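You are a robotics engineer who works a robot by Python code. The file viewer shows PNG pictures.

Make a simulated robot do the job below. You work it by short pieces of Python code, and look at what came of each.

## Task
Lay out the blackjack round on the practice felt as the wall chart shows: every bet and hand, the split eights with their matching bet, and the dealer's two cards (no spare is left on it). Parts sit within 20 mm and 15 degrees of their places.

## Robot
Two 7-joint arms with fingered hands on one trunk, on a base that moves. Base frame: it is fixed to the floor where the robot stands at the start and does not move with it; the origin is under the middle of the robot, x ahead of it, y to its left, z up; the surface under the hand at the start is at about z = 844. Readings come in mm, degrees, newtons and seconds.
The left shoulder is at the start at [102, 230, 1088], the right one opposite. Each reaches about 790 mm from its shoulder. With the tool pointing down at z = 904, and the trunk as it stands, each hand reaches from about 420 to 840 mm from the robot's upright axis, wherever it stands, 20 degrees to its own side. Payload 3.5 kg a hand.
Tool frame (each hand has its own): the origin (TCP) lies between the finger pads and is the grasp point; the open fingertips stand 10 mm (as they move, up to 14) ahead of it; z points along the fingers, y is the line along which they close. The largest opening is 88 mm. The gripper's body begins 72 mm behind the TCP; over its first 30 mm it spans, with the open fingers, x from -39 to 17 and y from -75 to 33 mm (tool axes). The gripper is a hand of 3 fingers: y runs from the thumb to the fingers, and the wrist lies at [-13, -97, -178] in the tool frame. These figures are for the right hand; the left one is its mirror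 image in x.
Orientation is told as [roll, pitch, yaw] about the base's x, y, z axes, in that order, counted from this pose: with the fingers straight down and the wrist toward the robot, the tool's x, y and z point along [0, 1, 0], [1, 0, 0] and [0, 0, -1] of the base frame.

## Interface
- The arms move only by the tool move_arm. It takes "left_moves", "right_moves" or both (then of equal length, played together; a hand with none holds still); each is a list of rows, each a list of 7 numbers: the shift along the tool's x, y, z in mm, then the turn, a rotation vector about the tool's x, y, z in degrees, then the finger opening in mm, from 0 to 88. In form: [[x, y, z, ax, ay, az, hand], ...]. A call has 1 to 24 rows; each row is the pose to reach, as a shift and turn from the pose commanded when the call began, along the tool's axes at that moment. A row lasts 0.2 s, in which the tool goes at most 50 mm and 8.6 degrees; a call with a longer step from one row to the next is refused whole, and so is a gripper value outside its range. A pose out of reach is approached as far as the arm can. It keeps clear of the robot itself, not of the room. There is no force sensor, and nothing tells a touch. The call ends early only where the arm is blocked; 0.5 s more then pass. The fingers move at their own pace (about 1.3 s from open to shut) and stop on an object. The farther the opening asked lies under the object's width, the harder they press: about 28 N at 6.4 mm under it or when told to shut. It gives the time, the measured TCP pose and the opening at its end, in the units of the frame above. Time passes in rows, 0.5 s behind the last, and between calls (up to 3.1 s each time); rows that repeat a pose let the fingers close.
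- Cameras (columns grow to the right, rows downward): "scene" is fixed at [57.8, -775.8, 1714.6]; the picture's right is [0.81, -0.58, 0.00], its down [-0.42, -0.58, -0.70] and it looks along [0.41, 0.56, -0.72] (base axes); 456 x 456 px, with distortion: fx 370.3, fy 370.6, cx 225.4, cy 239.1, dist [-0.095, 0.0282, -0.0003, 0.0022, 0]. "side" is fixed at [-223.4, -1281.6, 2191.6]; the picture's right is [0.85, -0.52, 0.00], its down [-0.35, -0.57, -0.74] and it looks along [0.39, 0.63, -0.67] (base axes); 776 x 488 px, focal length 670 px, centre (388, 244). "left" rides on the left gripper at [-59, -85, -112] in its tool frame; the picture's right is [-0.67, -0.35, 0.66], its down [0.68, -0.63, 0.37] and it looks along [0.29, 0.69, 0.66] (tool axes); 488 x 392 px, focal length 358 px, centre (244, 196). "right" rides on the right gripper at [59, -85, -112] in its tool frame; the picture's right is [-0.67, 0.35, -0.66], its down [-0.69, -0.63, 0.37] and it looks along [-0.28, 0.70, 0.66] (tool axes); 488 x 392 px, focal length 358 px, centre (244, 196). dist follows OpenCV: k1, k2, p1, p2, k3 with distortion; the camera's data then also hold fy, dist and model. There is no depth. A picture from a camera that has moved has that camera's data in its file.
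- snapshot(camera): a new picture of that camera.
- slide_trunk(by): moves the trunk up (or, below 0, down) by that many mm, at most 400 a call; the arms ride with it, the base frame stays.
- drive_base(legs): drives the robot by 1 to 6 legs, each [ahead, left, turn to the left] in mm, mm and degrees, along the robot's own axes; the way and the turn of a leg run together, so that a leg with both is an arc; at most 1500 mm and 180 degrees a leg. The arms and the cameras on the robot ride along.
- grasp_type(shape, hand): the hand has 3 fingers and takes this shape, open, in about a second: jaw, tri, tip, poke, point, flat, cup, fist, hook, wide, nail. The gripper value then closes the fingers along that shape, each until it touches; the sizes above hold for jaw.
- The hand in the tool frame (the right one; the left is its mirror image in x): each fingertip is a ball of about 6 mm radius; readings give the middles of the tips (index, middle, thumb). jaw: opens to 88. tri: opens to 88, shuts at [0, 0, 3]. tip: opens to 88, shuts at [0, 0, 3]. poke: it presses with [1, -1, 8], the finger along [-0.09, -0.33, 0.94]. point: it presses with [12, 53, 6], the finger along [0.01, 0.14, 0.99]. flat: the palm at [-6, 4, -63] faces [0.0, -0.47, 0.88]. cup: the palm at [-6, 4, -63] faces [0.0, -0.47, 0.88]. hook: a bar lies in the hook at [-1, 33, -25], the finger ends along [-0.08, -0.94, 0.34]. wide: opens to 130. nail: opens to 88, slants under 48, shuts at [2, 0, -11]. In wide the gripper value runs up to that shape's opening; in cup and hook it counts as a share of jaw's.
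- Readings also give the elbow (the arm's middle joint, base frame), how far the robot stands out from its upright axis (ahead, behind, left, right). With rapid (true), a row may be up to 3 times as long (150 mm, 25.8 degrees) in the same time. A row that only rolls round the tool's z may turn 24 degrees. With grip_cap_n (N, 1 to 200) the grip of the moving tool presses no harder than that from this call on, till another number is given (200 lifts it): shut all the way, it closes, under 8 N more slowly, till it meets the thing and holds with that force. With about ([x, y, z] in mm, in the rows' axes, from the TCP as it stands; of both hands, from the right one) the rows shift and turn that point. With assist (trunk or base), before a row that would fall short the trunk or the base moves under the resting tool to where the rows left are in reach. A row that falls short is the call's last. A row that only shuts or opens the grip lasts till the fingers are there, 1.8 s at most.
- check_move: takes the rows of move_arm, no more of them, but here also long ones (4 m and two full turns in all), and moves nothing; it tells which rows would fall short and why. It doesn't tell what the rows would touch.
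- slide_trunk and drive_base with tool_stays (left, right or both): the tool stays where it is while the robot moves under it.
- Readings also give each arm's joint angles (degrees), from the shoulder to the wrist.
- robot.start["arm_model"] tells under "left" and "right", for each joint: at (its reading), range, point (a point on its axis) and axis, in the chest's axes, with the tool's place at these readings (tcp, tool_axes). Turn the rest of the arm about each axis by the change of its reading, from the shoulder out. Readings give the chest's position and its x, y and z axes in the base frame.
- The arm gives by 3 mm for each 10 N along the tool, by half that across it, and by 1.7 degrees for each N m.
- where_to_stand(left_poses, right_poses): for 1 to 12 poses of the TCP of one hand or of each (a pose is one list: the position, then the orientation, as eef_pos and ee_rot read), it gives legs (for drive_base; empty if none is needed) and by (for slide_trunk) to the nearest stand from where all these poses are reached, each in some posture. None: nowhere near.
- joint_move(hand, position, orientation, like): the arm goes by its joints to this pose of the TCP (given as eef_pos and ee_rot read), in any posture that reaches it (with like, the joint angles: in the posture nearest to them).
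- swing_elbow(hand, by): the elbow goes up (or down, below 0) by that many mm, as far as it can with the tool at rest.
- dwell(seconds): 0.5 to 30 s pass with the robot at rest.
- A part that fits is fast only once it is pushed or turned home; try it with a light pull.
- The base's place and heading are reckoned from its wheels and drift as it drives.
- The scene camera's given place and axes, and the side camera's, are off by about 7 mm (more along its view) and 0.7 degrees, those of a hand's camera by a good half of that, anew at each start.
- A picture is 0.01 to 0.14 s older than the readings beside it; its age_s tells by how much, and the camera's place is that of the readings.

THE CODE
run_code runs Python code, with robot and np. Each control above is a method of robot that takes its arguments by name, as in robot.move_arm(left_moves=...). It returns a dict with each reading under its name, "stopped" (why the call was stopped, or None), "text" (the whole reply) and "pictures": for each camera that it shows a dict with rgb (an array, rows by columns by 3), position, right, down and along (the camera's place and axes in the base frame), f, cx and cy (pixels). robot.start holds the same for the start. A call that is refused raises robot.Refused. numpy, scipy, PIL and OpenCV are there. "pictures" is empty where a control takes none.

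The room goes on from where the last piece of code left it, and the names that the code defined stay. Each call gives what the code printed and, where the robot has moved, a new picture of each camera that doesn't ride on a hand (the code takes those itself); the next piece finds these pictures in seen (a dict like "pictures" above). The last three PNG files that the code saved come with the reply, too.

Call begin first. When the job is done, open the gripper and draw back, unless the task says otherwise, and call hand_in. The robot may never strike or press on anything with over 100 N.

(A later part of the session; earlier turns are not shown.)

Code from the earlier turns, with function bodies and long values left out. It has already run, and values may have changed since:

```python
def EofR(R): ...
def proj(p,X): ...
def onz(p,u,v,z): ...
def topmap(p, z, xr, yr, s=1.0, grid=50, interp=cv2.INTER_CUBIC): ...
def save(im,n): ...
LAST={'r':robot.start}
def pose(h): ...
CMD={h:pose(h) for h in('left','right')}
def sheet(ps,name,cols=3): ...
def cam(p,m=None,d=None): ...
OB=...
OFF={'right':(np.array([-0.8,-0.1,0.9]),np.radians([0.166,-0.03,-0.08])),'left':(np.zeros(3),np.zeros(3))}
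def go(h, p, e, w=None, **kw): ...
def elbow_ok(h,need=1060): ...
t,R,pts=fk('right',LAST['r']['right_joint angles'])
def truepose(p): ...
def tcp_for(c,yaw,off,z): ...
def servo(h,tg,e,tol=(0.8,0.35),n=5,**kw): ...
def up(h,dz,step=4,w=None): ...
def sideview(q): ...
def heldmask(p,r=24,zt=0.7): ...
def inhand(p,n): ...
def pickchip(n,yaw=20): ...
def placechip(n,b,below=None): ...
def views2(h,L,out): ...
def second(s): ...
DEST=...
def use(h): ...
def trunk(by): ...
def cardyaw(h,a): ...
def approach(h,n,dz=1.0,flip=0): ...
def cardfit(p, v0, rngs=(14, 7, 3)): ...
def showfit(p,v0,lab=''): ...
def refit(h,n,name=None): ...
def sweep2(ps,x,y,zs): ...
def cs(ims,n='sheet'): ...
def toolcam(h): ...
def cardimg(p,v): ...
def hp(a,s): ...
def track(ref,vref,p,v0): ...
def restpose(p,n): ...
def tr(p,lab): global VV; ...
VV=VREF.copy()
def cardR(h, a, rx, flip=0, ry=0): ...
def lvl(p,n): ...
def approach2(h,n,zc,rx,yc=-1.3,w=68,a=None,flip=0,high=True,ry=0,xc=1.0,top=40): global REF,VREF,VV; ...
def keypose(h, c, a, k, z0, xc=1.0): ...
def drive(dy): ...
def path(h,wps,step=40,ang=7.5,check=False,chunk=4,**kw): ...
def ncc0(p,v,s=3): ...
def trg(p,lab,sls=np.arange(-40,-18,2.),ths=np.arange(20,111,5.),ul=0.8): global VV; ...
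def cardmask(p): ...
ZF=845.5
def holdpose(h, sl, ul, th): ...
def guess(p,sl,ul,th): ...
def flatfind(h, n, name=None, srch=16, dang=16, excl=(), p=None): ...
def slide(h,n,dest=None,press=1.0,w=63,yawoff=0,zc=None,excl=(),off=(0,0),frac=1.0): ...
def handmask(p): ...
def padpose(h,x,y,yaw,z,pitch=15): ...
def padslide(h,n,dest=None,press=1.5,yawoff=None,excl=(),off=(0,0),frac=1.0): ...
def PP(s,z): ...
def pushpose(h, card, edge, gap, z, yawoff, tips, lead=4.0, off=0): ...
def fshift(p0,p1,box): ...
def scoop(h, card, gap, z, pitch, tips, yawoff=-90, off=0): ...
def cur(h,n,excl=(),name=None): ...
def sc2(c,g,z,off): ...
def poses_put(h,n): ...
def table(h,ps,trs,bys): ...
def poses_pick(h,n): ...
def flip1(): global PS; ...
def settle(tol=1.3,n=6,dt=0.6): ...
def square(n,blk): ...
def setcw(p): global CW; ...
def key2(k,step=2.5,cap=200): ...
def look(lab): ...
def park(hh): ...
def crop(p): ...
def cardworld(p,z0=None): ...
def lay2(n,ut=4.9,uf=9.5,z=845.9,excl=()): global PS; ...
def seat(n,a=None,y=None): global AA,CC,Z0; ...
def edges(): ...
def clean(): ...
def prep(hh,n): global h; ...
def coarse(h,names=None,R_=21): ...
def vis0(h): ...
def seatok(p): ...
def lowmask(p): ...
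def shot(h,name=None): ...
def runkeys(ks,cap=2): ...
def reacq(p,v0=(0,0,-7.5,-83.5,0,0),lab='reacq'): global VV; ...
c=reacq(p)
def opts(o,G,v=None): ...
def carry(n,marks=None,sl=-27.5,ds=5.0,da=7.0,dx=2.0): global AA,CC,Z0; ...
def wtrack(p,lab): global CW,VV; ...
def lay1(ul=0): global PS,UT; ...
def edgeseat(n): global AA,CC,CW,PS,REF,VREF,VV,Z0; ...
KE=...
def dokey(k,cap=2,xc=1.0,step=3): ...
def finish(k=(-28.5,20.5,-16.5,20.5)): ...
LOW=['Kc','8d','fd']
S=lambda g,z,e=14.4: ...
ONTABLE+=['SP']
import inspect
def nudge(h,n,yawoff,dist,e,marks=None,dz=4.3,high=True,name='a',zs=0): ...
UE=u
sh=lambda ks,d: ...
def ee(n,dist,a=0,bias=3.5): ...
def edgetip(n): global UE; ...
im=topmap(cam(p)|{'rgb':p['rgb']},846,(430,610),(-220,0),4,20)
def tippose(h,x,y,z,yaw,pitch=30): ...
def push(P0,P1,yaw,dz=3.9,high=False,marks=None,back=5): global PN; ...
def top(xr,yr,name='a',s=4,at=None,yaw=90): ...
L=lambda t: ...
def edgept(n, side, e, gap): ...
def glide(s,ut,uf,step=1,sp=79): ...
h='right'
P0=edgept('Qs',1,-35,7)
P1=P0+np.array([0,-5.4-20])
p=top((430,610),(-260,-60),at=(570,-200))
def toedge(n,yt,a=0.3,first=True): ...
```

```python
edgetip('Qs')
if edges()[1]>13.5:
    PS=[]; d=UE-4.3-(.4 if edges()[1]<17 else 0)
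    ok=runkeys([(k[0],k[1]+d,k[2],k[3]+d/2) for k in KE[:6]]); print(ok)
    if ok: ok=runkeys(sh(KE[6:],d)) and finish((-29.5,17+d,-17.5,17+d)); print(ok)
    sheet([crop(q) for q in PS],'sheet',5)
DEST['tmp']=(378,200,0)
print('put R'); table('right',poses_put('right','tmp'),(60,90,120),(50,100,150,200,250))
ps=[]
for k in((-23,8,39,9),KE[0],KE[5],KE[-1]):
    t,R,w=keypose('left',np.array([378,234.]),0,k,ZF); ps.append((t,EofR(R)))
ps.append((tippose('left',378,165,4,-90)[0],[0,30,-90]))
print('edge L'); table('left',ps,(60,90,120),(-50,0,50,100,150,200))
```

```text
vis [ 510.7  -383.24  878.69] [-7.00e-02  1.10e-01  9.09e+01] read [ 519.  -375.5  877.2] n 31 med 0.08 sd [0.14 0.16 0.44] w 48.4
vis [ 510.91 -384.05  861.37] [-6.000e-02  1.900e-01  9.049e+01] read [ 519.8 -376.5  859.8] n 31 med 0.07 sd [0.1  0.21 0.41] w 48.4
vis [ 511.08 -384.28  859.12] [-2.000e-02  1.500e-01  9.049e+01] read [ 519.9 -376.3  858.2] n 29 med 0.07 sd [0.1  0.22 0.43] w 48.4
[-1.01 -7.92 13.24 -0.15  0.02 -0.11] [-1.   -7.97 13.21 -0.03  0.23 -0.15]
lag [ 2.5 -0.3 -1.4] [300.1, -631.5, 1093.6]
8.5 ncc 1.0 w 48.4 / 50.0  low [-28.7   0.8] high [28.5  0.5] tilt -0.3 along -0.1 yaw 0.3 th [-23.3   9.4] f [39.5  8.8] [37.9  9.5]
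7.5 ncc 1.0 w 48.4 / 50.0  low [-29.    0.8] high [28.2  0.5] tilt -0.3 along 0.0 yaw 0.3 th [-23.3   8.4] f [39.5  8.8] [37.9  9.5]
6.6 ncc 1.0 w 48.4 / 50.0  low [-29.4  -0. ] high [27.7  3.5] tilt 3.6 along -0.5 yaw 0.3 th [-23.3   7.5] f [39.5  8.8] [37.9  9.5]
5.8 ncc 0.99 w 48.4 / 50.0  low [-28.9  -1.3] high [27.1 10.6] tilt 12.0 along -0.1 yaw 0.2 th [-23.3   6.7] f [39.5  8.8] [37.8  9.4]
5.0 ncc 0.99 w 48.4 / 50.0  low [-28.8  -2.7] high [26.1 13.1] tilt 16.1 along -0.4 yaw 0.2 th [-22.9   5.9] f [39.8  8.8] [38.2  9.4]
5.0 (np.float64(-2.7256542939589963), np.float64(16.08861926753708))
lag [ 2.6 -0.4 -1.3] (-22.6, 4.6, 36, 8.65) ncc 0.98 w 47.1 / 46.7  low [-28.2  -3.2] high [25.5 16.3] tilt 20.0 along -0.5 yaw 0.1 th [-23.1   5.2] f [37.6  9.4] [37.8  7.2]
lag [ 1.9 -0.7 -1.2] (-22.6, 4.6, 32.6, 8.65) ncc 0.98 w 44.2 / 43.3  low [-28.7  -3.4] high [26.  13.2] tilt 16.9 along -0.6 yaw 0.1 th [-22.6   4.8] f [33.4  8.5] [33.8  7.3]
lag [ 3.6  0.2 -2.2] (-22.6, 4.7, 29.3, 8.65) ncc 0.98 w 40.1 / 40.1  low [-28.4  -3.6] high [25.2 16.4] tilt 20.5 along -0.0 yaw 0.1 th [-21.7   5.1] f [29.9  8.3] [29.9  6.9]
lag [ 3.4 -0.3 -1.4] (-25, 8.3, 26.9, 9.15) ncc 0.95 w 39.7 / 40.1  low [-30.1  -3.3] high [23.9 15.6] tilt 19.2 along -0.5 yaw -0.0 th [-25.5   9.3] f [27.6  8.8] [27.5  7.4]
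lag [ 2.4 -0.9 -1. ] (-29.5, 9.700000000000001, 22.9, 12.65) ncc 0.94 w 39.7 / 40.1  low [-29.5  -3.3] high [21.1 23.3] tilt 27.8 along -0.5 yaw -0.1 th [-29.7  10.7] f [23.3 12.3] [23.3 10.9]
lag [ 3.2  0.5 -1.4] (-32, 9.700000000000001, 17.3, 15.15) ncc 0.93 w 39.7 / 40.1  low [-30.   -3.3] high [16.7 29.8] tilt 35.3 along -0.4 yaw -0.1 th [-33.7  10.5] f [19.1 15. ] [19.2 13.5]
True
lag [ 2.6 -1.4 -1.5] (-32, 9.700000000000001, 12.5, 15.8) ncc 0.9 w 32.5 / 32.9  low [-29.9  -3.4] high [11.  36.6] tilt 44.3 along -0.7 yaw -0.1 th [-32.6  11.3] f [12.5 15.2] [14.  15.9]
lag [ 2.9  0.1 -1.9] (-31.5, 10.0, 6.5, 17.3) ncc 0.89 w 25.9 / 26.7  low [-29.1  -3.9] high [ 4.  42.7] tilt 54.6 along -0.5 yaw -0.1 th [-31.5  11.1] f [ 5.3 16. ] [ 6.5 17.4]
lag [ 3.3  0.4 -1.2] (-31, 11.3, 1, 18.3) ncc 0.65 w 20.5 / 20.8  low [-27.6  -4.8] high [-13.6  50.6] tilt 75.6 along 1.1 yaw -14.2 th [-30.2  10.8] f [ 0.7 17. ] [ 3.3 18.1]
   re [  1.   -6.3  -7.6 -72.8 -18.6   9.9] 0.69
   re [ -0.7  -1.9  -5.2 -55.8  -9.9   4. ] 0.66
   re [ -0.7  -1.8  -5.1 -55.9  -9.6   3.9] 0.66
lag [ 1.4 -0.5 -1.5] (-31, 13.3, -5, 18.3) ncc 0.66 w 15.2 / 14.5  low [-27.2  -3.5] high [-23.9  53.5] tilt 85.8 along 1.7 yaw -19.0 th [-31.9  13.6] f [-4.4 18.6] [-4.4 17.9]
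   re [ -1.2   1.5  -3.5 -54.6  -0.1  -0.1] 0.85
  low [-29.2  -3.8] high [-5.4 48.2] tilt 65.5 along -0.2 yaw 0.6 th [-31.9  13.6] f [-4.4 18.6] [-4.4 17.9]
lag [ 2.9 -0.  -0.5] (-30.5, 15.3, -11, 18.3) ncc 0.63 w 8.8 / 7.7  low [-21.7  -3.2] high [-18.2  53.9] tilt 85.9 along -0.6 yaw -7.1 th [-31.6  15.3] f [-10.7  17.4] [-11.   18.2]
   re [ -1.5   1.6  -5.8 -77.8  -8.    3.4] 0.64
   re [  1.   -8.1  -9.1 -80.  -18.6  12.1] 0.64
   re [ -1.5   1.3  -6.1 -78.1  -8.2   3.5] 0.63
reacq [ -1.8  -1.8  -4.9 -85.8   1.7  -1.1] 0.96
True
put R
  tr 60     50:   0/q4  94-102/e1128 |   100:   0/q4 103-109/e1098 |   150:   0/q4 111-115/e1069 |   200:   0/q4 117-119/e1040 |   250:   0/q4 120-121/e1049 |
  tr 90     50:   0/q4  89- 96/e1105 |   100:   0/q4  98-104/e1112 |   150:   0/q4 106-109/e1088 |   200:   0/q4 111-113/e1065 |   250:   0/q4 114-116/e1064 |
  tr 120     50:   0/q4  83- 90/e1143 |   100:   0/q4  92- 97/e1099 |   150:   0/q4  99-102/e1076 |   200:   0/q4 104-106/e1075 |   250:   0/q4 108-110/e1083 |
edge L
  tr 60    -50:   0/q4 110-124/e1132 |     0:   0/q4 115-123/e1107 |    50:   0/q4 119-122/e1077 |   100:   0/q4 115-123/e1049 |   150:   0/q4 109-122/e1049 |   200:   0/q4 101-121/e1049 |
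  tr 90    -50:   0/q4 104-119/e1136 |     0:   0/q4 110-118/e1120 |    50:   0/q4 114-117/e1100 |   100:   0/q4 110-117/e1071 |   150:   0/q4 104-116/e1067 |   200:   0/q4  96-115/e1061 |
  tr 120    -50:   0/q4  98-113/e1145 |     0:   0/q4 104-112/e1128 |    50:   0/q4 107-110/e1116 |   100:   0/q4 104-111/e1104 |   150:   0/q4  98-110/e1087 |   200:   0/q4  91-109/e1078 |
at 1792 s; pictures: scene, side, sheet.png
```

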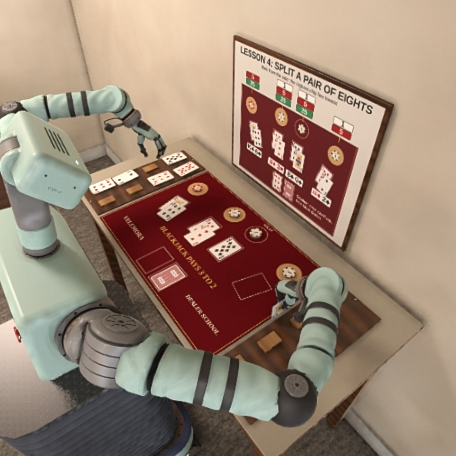

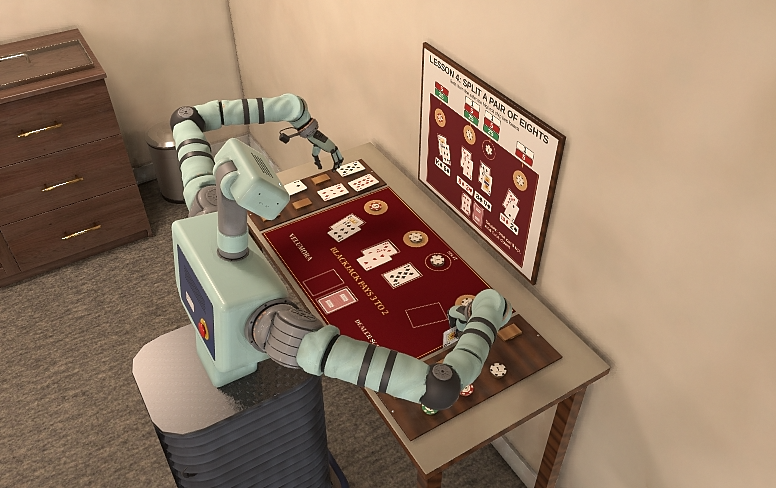

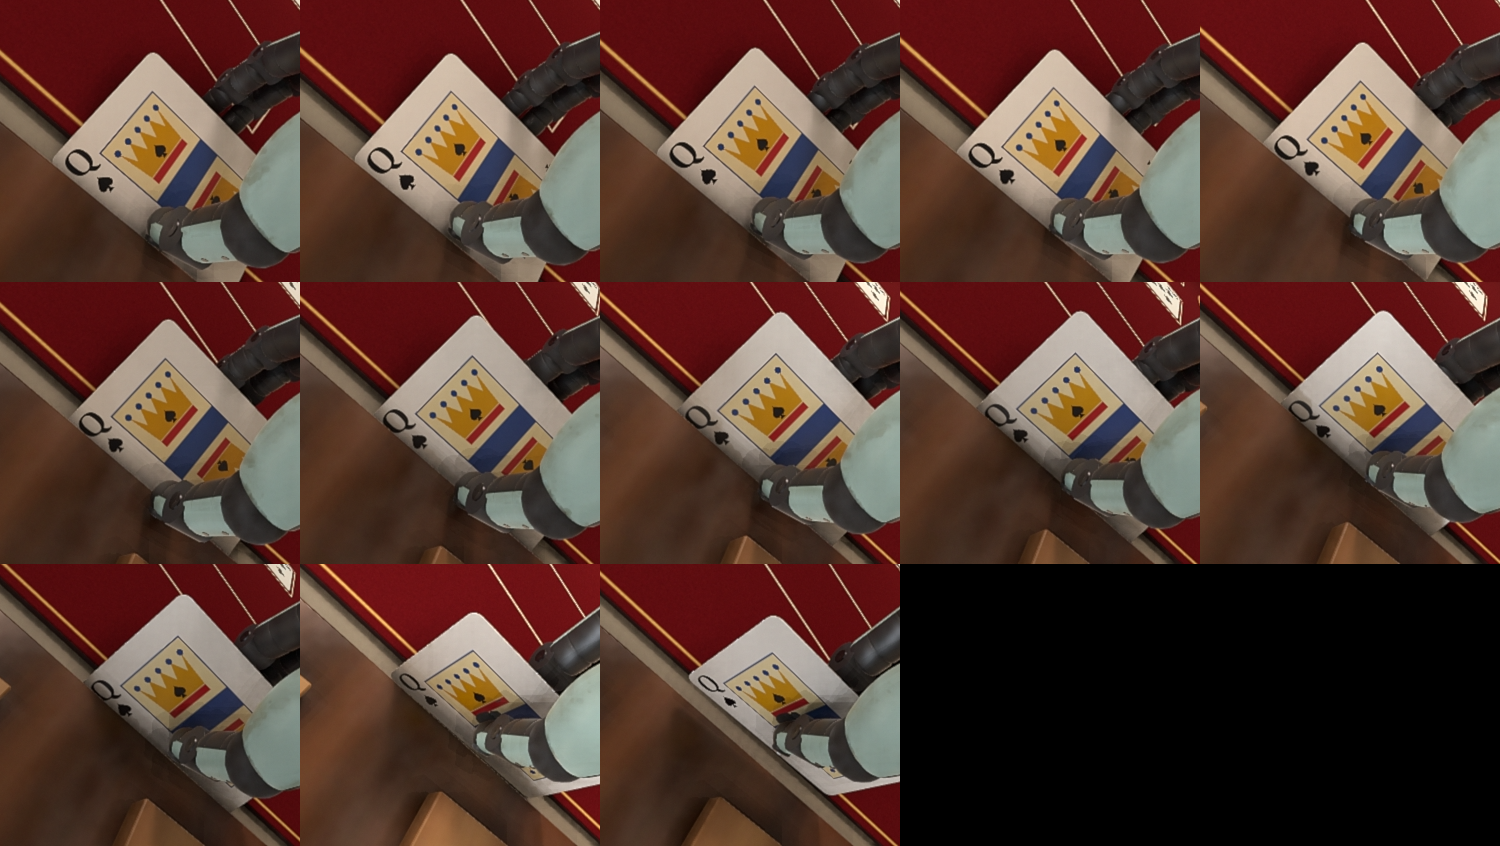

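```python
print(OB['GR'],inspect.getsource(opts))
up(h,90,20)
go(h,[440,-150,975],CMD[h][1],step=35)
trunk(30); drive(250)
print(pose('right')[0],pose('left')[0],OFF['right'],LAST['r']['right_elbow'],LAST['r']['left_elbow'])
p=shot(h); reacq(p,VV)
```

```text
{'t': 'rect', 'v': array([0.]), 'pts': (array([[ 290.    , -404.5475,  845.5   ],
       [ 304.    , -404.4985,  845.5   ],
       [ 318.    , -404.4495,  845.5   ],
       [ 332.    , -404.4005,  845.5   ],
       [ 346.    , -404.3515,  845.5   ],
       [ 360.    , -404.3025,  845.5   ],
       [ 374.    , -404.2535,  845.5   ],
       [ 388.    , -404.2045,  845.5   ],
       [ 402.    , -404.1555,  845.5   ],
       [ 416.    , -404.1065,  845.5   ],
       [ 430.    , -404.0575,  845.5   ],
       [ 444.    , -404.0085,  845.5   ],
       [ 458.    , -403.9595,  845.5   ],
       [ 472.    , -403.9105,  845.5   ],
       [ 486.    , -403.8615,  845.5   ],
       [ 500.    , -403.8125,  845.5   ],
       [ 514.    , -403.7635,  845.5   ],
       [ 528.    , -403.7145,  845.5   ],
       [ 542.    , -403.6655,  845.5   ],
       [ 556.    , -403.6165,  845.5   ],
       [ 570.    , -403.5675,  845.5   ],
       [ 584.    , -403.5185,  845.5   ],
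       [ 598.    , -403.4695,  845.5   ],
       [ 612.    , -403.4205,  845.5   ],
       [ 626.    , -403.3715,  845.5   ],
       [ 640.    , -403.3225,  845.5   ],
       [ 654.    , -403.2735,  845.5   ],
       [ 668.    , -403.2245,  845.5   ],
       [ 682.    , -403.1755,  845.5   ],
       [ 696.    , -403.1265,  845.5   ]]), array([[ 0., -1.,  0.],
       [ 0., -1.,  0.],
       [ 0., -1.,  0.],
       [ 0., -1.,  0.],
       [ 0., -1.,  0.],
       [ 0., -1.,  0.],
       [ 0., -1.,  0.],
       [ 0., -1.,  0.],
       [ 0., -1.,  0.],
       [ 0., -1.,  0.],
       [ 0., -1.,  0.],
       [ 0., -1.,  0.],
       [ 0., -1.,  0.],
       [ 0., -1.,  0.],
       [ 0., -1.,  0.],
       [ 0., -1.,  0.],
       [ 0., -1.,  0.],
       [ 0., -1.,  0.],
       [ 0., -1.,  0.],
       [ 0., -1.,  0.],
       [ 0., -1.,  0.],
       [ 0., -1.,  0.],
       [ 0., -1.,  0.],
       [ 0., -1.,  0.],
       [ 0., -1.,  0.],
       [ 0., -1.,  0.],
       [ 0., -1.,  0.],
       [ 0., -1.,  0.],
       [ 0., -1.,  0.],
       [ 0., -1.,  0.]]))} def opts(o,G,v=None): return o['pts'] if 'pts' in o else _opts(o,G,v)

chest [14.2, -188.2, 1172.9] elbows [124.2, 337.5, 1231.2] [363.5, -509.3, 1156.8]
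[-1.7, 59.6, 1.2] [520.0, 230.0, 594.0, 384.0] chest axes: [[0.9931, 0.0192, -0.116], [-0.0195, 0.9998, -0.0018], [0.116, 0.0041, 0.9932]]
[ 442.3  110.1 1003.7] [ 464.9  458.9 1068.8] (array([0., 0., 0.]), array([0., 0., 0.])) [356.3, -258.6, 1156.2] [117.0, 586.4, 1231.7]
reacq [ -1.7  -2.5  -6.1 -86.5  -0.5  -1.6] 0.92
at 1800 s; pictures: scene, side
```

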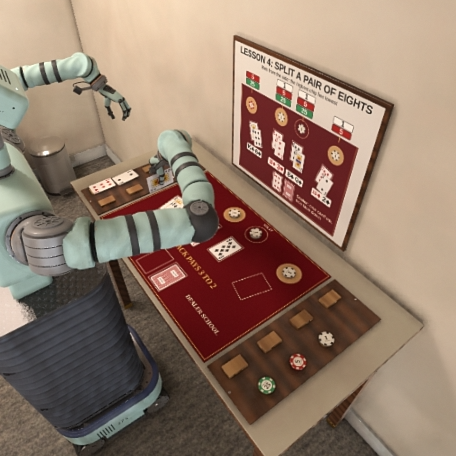

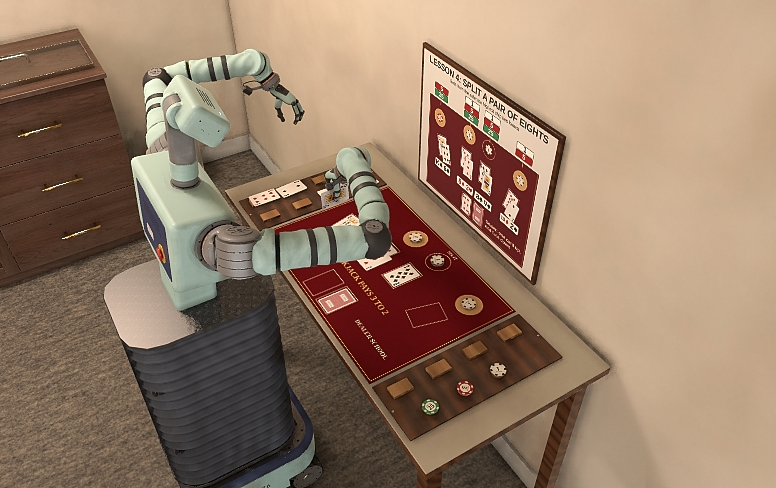

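```python
xs=np.arange(290,697,14.); OB['GL']=dict(t='rect',v=np.array([0.]),pts=(np.c_[xs,244.8+(xs-400)*.0035,np.full_like(xs,845.5)],np.tile([0,1.,0],(len(xs),1)))); ONTABLE.append('GL')
OFF['right']=(np.array([-3,-7.,0]),np.array([0,0,-.012]))
p=carry('tmp',ds=6,da=7,dx=1.5)
```

```text
coarse 3103 -0.5 [ 4.5 -3.   0.5] vis [379.26 189.22 947.76] [ 1.36  8.97 82.29] read [376.9 192.5 945.9] n 38 med 0.08 sd [0.98 0.37 1.02] w 0.0
over v [ -1.62  -2.43  -6.2  -86.34  -0.65  -1.37] ncc 0.895 finger edge y,z [ -0.6 -34.7] thumb edge [-4.3 22.3] w 0.0 tips [[1.4, 2.9], [2.9, 2.8], [-7.1, 1.9]]
vis [375.22 186.04 870.98] [ 1.29  8.35 82.53] read [374.6 190.7 869.6] n 33 med 0.07 sd [0.67 0.6  0.85] w 0.0
low v [ -1.57  -2.09  -6.02 -85.36  -0.29  -0.68] ncc 0.89 finger edge y,z [  0.2 -34.5] thumb edge [-4.4 22.5] w 0.0 tips [[1.4, 2.9], [2.9, 2.8], [-7.1, 1.9]]
  low [-28.    3.8] high [-15.1  59.6] tilt 77.0 along 0.1 yaw -7.3 th [-27.6  24.6] f [-19.3  22.5] [-18.   22.1]
[363.3, -165.7, 1105.9]
at 1804 s; pictures: scene, side, a.png
```

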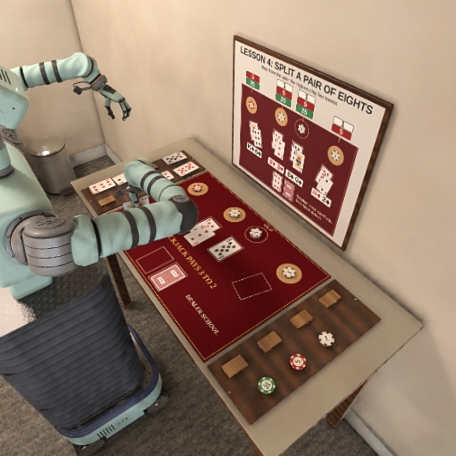

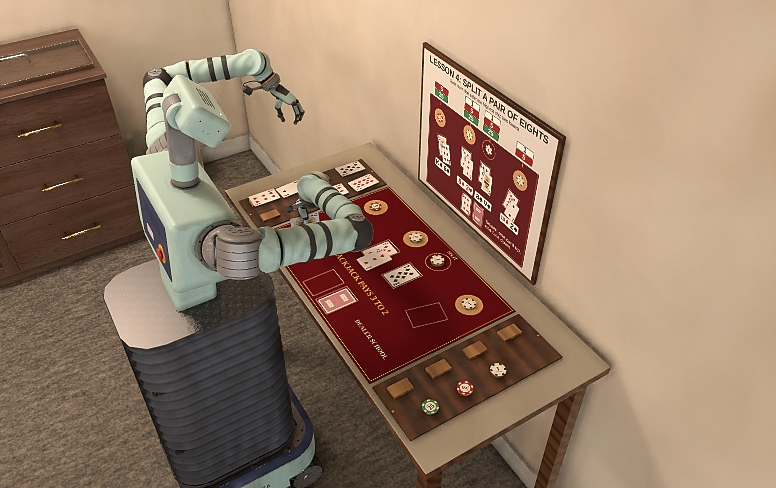

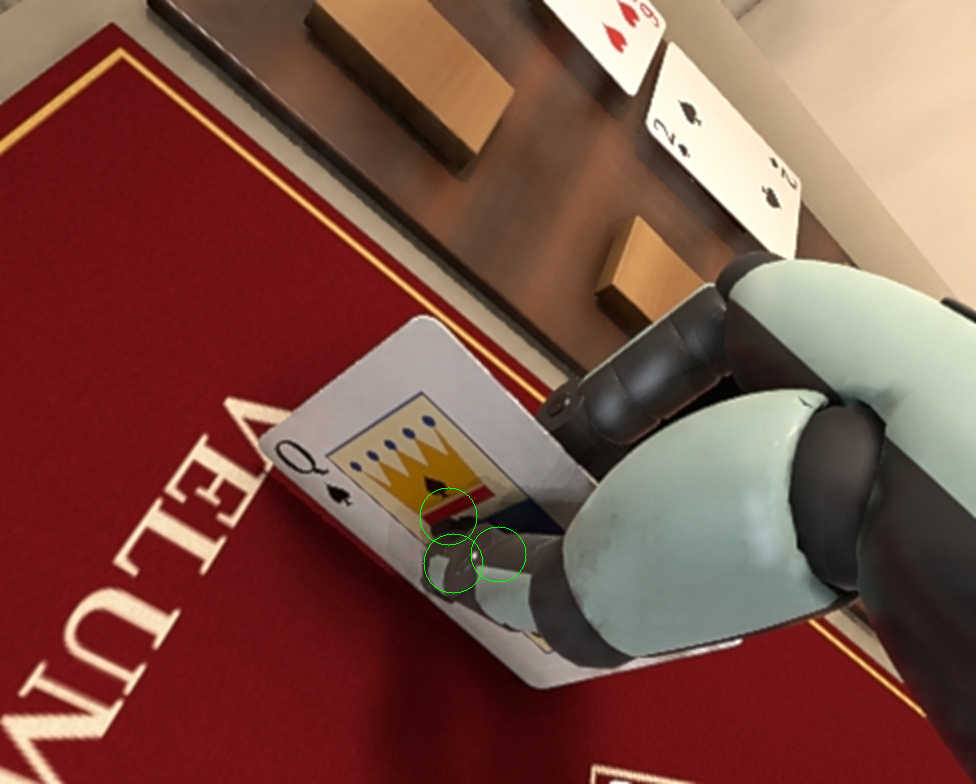

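```python
lay1()
```

```text
loose ncc 0.9 w 4.1 / 4  low [-33.5   1.2] high [-0.4 47.9] tilt 54.7 along -0.0 yaw -5.8 th [-26.7  20.7] f [-10.5  17.8] [-10.8  17.6]
(-32, 15, -12.8, 15.5) ncc 0.93 w 7.1 / 7.2  low [-33.2   1.2] high [-7.1 52.1] tilt 62.8 along 0.2 yaw -4.0 th [-32.1  15.1] f [-12.6  13.3] [-13.   15.1]
(-32.5, 11, -11, 13) ncc 0.89 w 7.1 / 7.2  low [-29.3   1.7] high [-9.7 55.5] tilt 70.0 along 0.1 yaw -3.7 th [-31.4  11.2] f [-11.9  10.7] [-12.4  12.5]
UT 7.954184681621086
-7 ncc 0.87 w 13.0 / 13.6  low [-29.    1.3] high [-8.6 54.7] tilt 69.1 along -0.2 yaw -2.9 th [-31.7   8.7] f [-7.7 11.4] [-7.  11.6]
-1 ncc 0.91 w 19.9 / 19.5  low [-30.3   1.1] high [-0.7 49.9] tilt 58.6 along 0.4 yaw -0.9 th [-33.1   8.4] f [-0.2 11.8] [-0.9 11.6]
5 ncc 0.94 w 25.3 / 25.2  low [-29.8   1.1] high [ 6.7 44.9] tilt 50.0 along 0.5 yaw -0.2 th [-32.    8.4] f [ 4.7 12. ] [ 4.6 11.9]
11 ncc 0.96 w 31.4 / 31.2  low [-31.6   0.3] high [11.4 37.7] tilt 40.9 along 0.2 yaw -0.2 th [-32.7   8.3] f [10.6 11.9] [10.9 11.2]
lag [-0.8 -2.1  0.5] elbow [348.6, -200.5, 1064.6]
at 1812 s; pictures: scene, side, sheet.png
```

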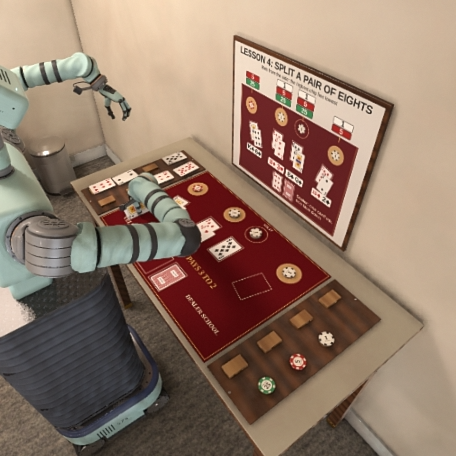

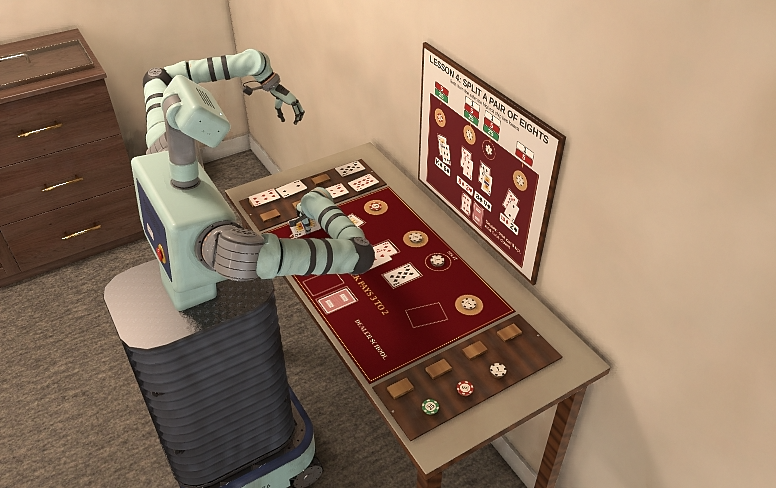

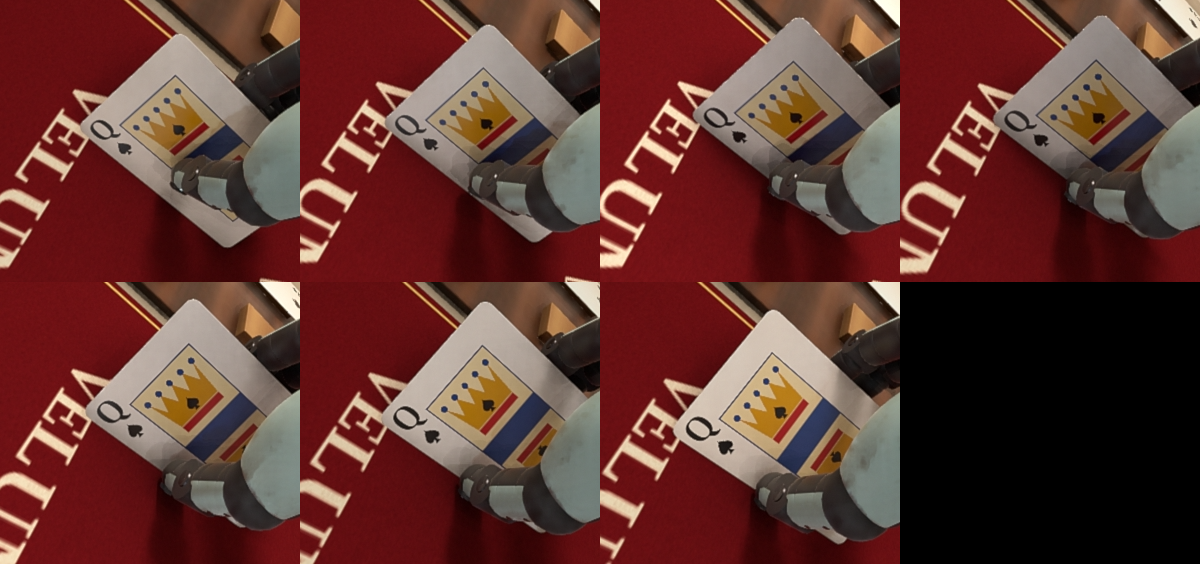

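```python
OB['tmp']=dict(t='card',v=np.array([378,200,0,845.9]))
lay2('tmp',ut=UT+.2,uf=UT-.5,z=845.9)
OB['Qs']['v']=OB['tmp']['v'].copy()
print([q['tips'].ravel() for q in PS])
```

```text
17 ncc 0.93 w 35.9 / 37.0  low [-32.9   0.1] high [18.3 24.7] tilt 25.5 along 0.2 yaw 0.3 th [-32.5   8.4] f [16.6  6.7] [16.8  7.8]
23 ncc 0.98 w 43.0 / 43.0  low [-36.8   0.8] high [18.9 11.5] tilt 10.8 along 0.0 yaw 0.6 th [-32.2   8.9] f [22.5  7.1] [25.2  6.6]
29 ncc 0.97 w 49.4 / 49.0  low [-39.1   1.2] high [17.8  0.9] tilt -0.3 along -1.1 yaw -1.4 th [-31.7   8.8] f [29.7  6. ] [29.6  7.3]
35 ncc 0.97 w 53.4 / 55.0  low [-38.8   1.3] high [18.1  1. ] tilt -0.3 along -0.3 yaw -1.3 th [-32.1   8.9] f [34.8  7.3] [34.7  8. ]
40 ncc 0.97 w 59.8 / 60.0  low [-39.1   1. ] high [17.8  0.8] tilt -0.2 along -0.4 yaw -1.3 th [-32.7   8.3] f [40.6  6.9] [40.3  6.8]
tracker [378.6 195.4  -1.3 845.9]
tmp at [379.3 195.9  -1.3 845.9] error [ 1.3 -4.1 -1.3] pts 15 med 0.08
[array([  4.5,  23.7,   3.4, -10.3,  23.9,   2.3,  -0.7, -25.4,   2.4]), array([  4.9,  26.6,   3. ,  -8.5,  29.3,   3.4,  -1. , -28.1,   1.9]), array([  5.5,  30.8,   4. ,  -9.8,  30.7,   2.7,   0. , -30.6,   2. ]), array([  4.7,  32.9,   2.8,  -9.8,  32.8,   2.1,   0.1, -34. ,   1.9]), array([  5.2,  36.2,   3.1,  -9.4,  35.9,   3.3,   0.6, -37.1,   2.5])]
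at 1818 s; pictures: scene, side, a.png, sheet.png
```

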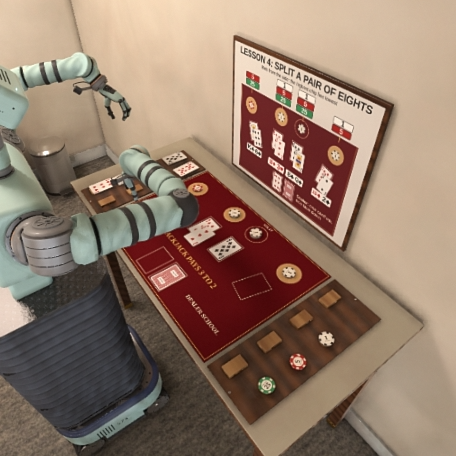

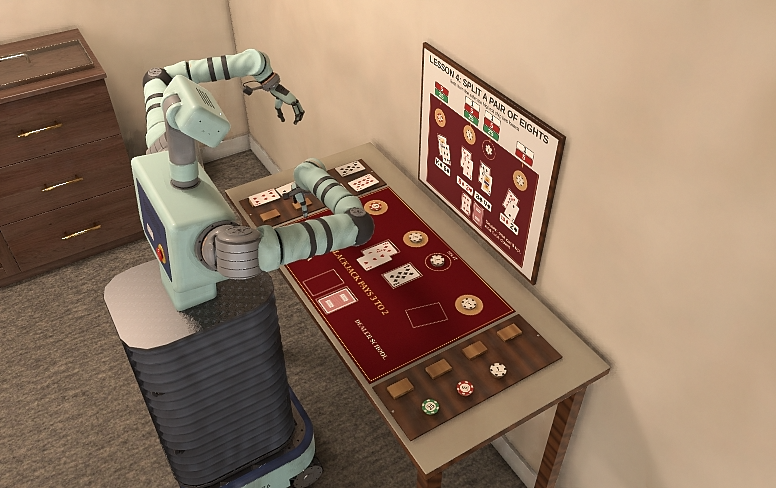

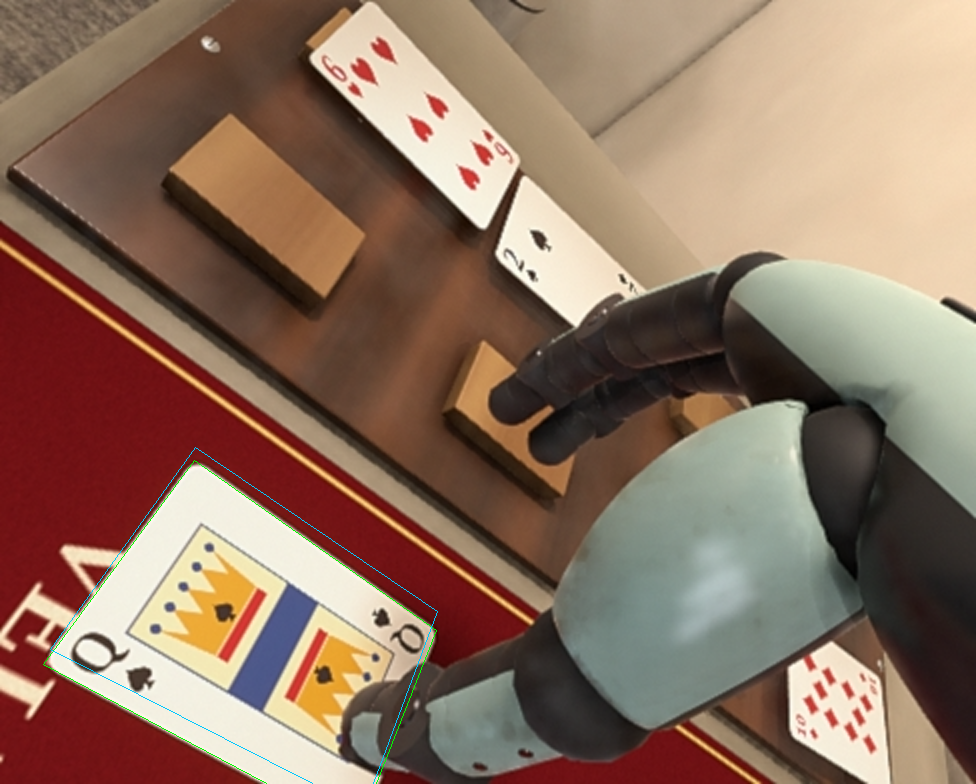

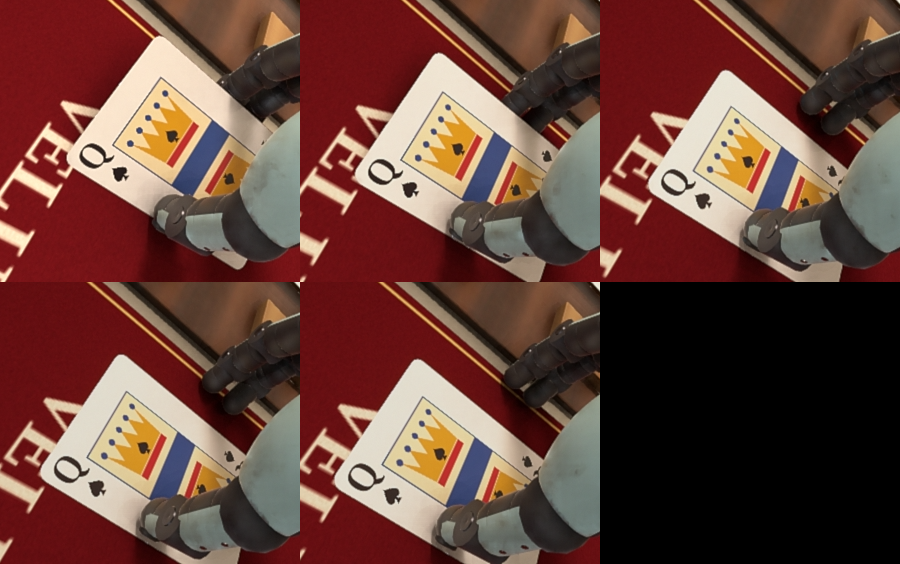

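```python
park('right')
h='left'; use(h); OFF['left']=(np.array([1,-4.,0]),np.array([0,0,-.014]))
go(h,[420,300,1010],[0,15,-70],30,step=40,grip_cap_n=200)
go(h,*tippose(h,375,157,75,-90),step=35); elbow_ok(h,1075); p=vis0(h); flatfind(h,'Qs','a',srch=5,dang=4,p=p); print(LAST['r']['left_elbow'],LAST['r']['left_joint angles'])
```

```text
parked [ 468.9 -342.  1039. ] [127.0, -463.7, 1253.8]
coarse 1745 -0.5 [ 0.  -3.   0.5] vis [379.47 173.18 934.24] [  0.39  29.82 -89.72] read [378.8 176.2 933.9] n 22 med 0.23 sd [0.7  0.69 0.7 ] w 31.0
Qs at [377.5 196.3  -1.4 845.9] error [-118.8  345.9   -1.6] pts 18 med 0.15
[317.5, 452.2, 1138.7] [75.7, 50.0, -67.5, 117.9, 113.6, -100.7, 23.2]
at 1829 s; pictures: scene, side, a.png
```

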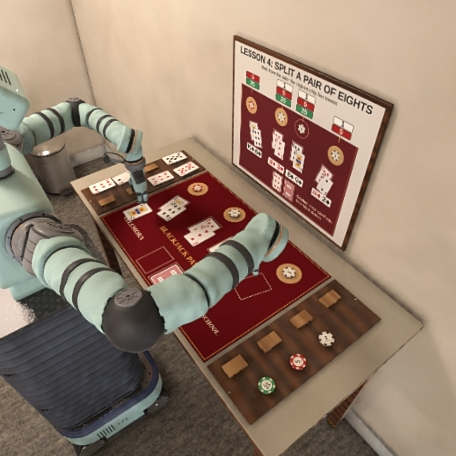

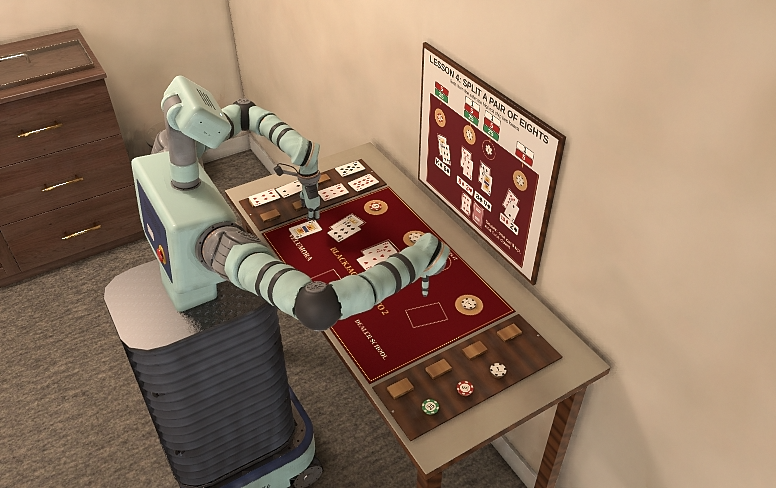

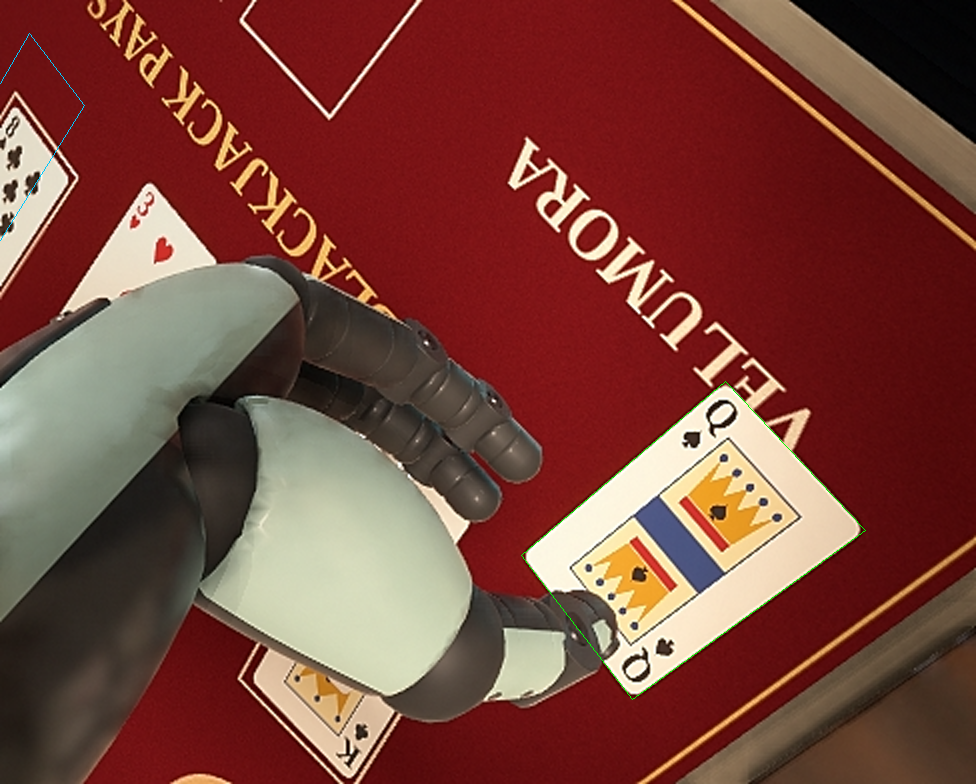

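```python
c=cam(p); pts=np.array([onz(c,np.array([u,v])/2,845.5) for u,v in((700,21),(800,104),(900,187),(960,237))]) if True else None
print(pts.round(1))
im=topmap(c|{'rgb':p['rgb']},845.5,(230,300),(20,170),6,10); save(im,'b')
```

```text
Traceback (most recent call last):
  File "code232", line 1, in <module>
    c=cam(p); pts=np.array([onz(c,np.array([u,v])/2,845.5) for u,v in((700,21),(800,104),(900,187),(960,237))]) if True else None
                            ~~~^^^^^^^^^^^^^^^^^^^^^^^^^^^
TypeError: onz() missing 1 required positional argument: 'z'
at 1829 s; pictures: none, as the robot has not moved
```

```python
c=cam(p)
g=p['rgb'][...,1].astype(np.float32); res=[]
from scipy.ndimage import map_coordinates
for y in range(20,170,10):
    xs=np.arange(245,285,.1); uv=proj(c,np.c_[xs,np.full_like(xs,y),np.full_like(xs,845.5)])
    if uv.min()<2 or uv[:,0].max()>485: continue
    v=map_coordinates(g,[uv[:,1],uv[:,0]],order=1); v2=np.convolve(v,np.ones(15)/15,'same')-np.convolve(v,np.ones(61)/61,'same'); v2[:40]=0; v2[-40:]=0; res.append((y,round(xs[v2.argmax()],1)))
print(res)
save(topmap(c|{'rgb':p['rgb']},845.5,(230,300),(20,170),6,10),'b')
```

```text
[(100, np.float64(260.8)), (110, np.float64(260.7)), (120, np.float64(260.7)), (130, np.float64(260.6)), (140, np.float64(260.6)), (150, np.float64(260.5)), (160, np.float64(260.5))]
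at 1829 s; pictures: b.png
```

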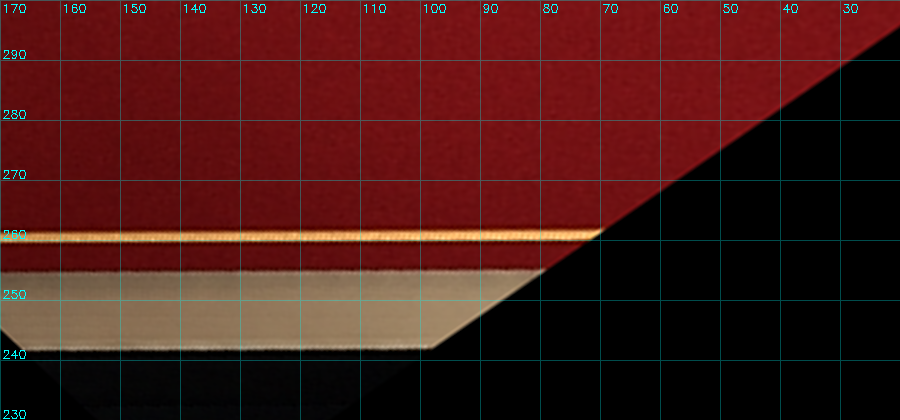

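```python
ys=np.arange(-390,235,16.); OB['GN']=dict(t='rect',v=np.array([0.]),pts=(np.c_[260.6-(ys-130)*.0035,ys,np.full_like(ys,845.5)],np.tile([-1.,0,0],(len(ys),1)))); ONTABLE.append('GN')
nudge(h,'Qs',-90,25,2,high=False,dz=3.6)
```

```text
dz 0.13 dz -0.43 lag [-0.8 -0.8  0.3] lag [-0.7 -2.1  1.6] [-4.7 19.8  3.2  8.4 21.1  3.1]
Qs at [378.8 220.6  -2.6 845.9] error [-117.6  370.2   -2.8] pts 18 med 0.1
at 1839 s; pictures: scene, side, a.png
```

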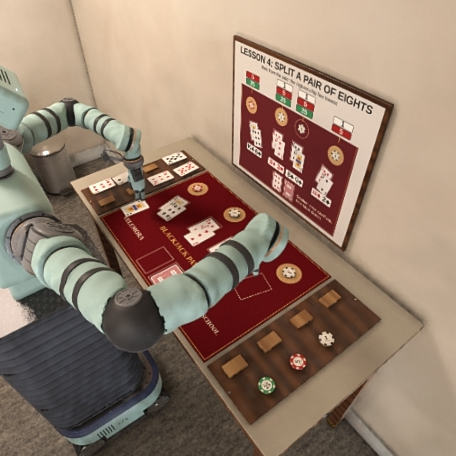

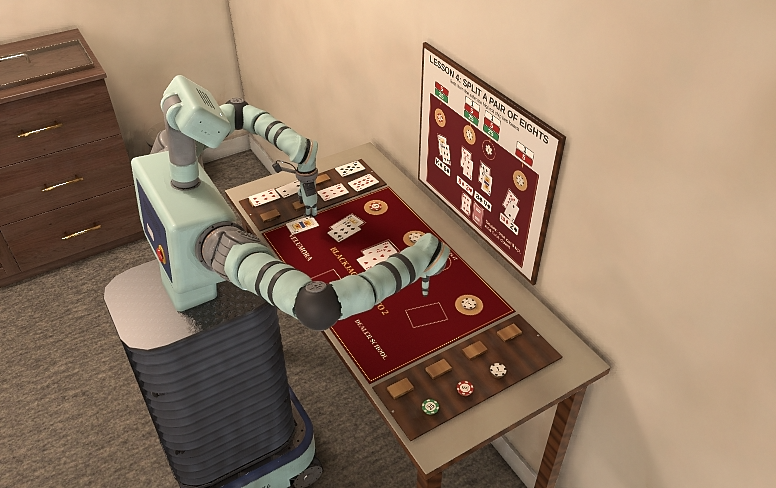

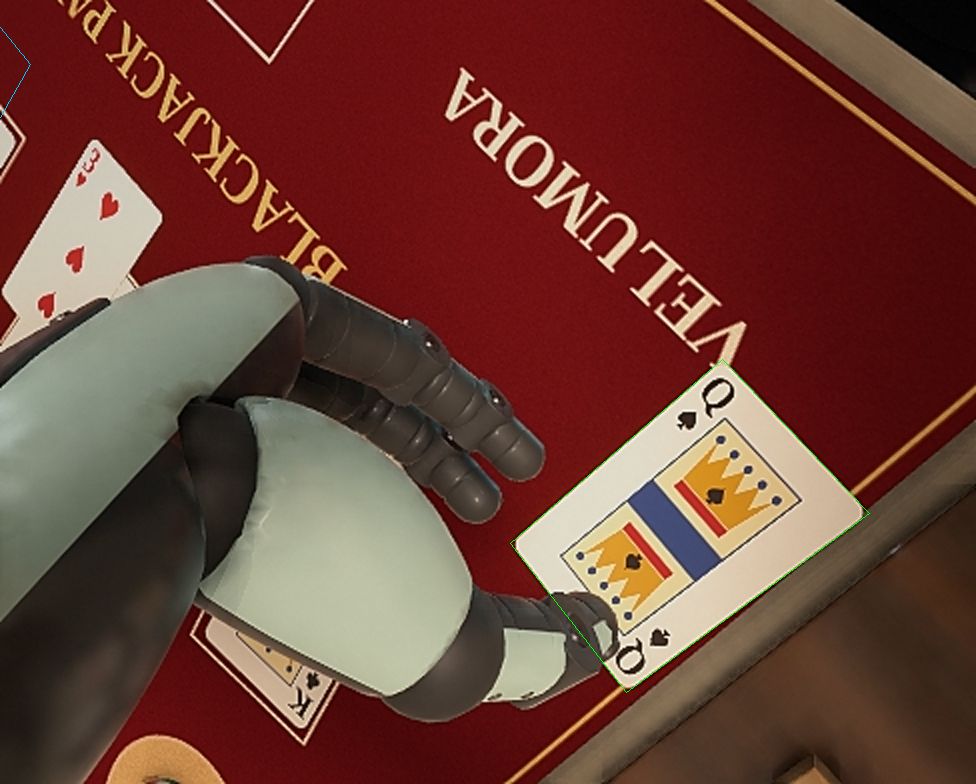

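```python
nudge(h,'Qs',-90,13.3,13,high=False,dz=3.6)
p=shot(h); save(topmap(cam(p)|{'rgb':p['rgb']},846,(310,450),(170,310),5,20),'b')
```

```text
dz 0.51 dz 0.75 lag [-1.5 -1.6  1.5] lag [-0.4 -1.2  1.4] [-5.1 20.6  2.3  7.8 20.4  4. ]
Qs at [ 3.789e+02  2.333e+02 -5.000e-01  8.459e+02] error [-117.5  382.9   -0.7] pts 20 med 0.05
at 1847 s; pictures: scene, side, a.png, b.png
```

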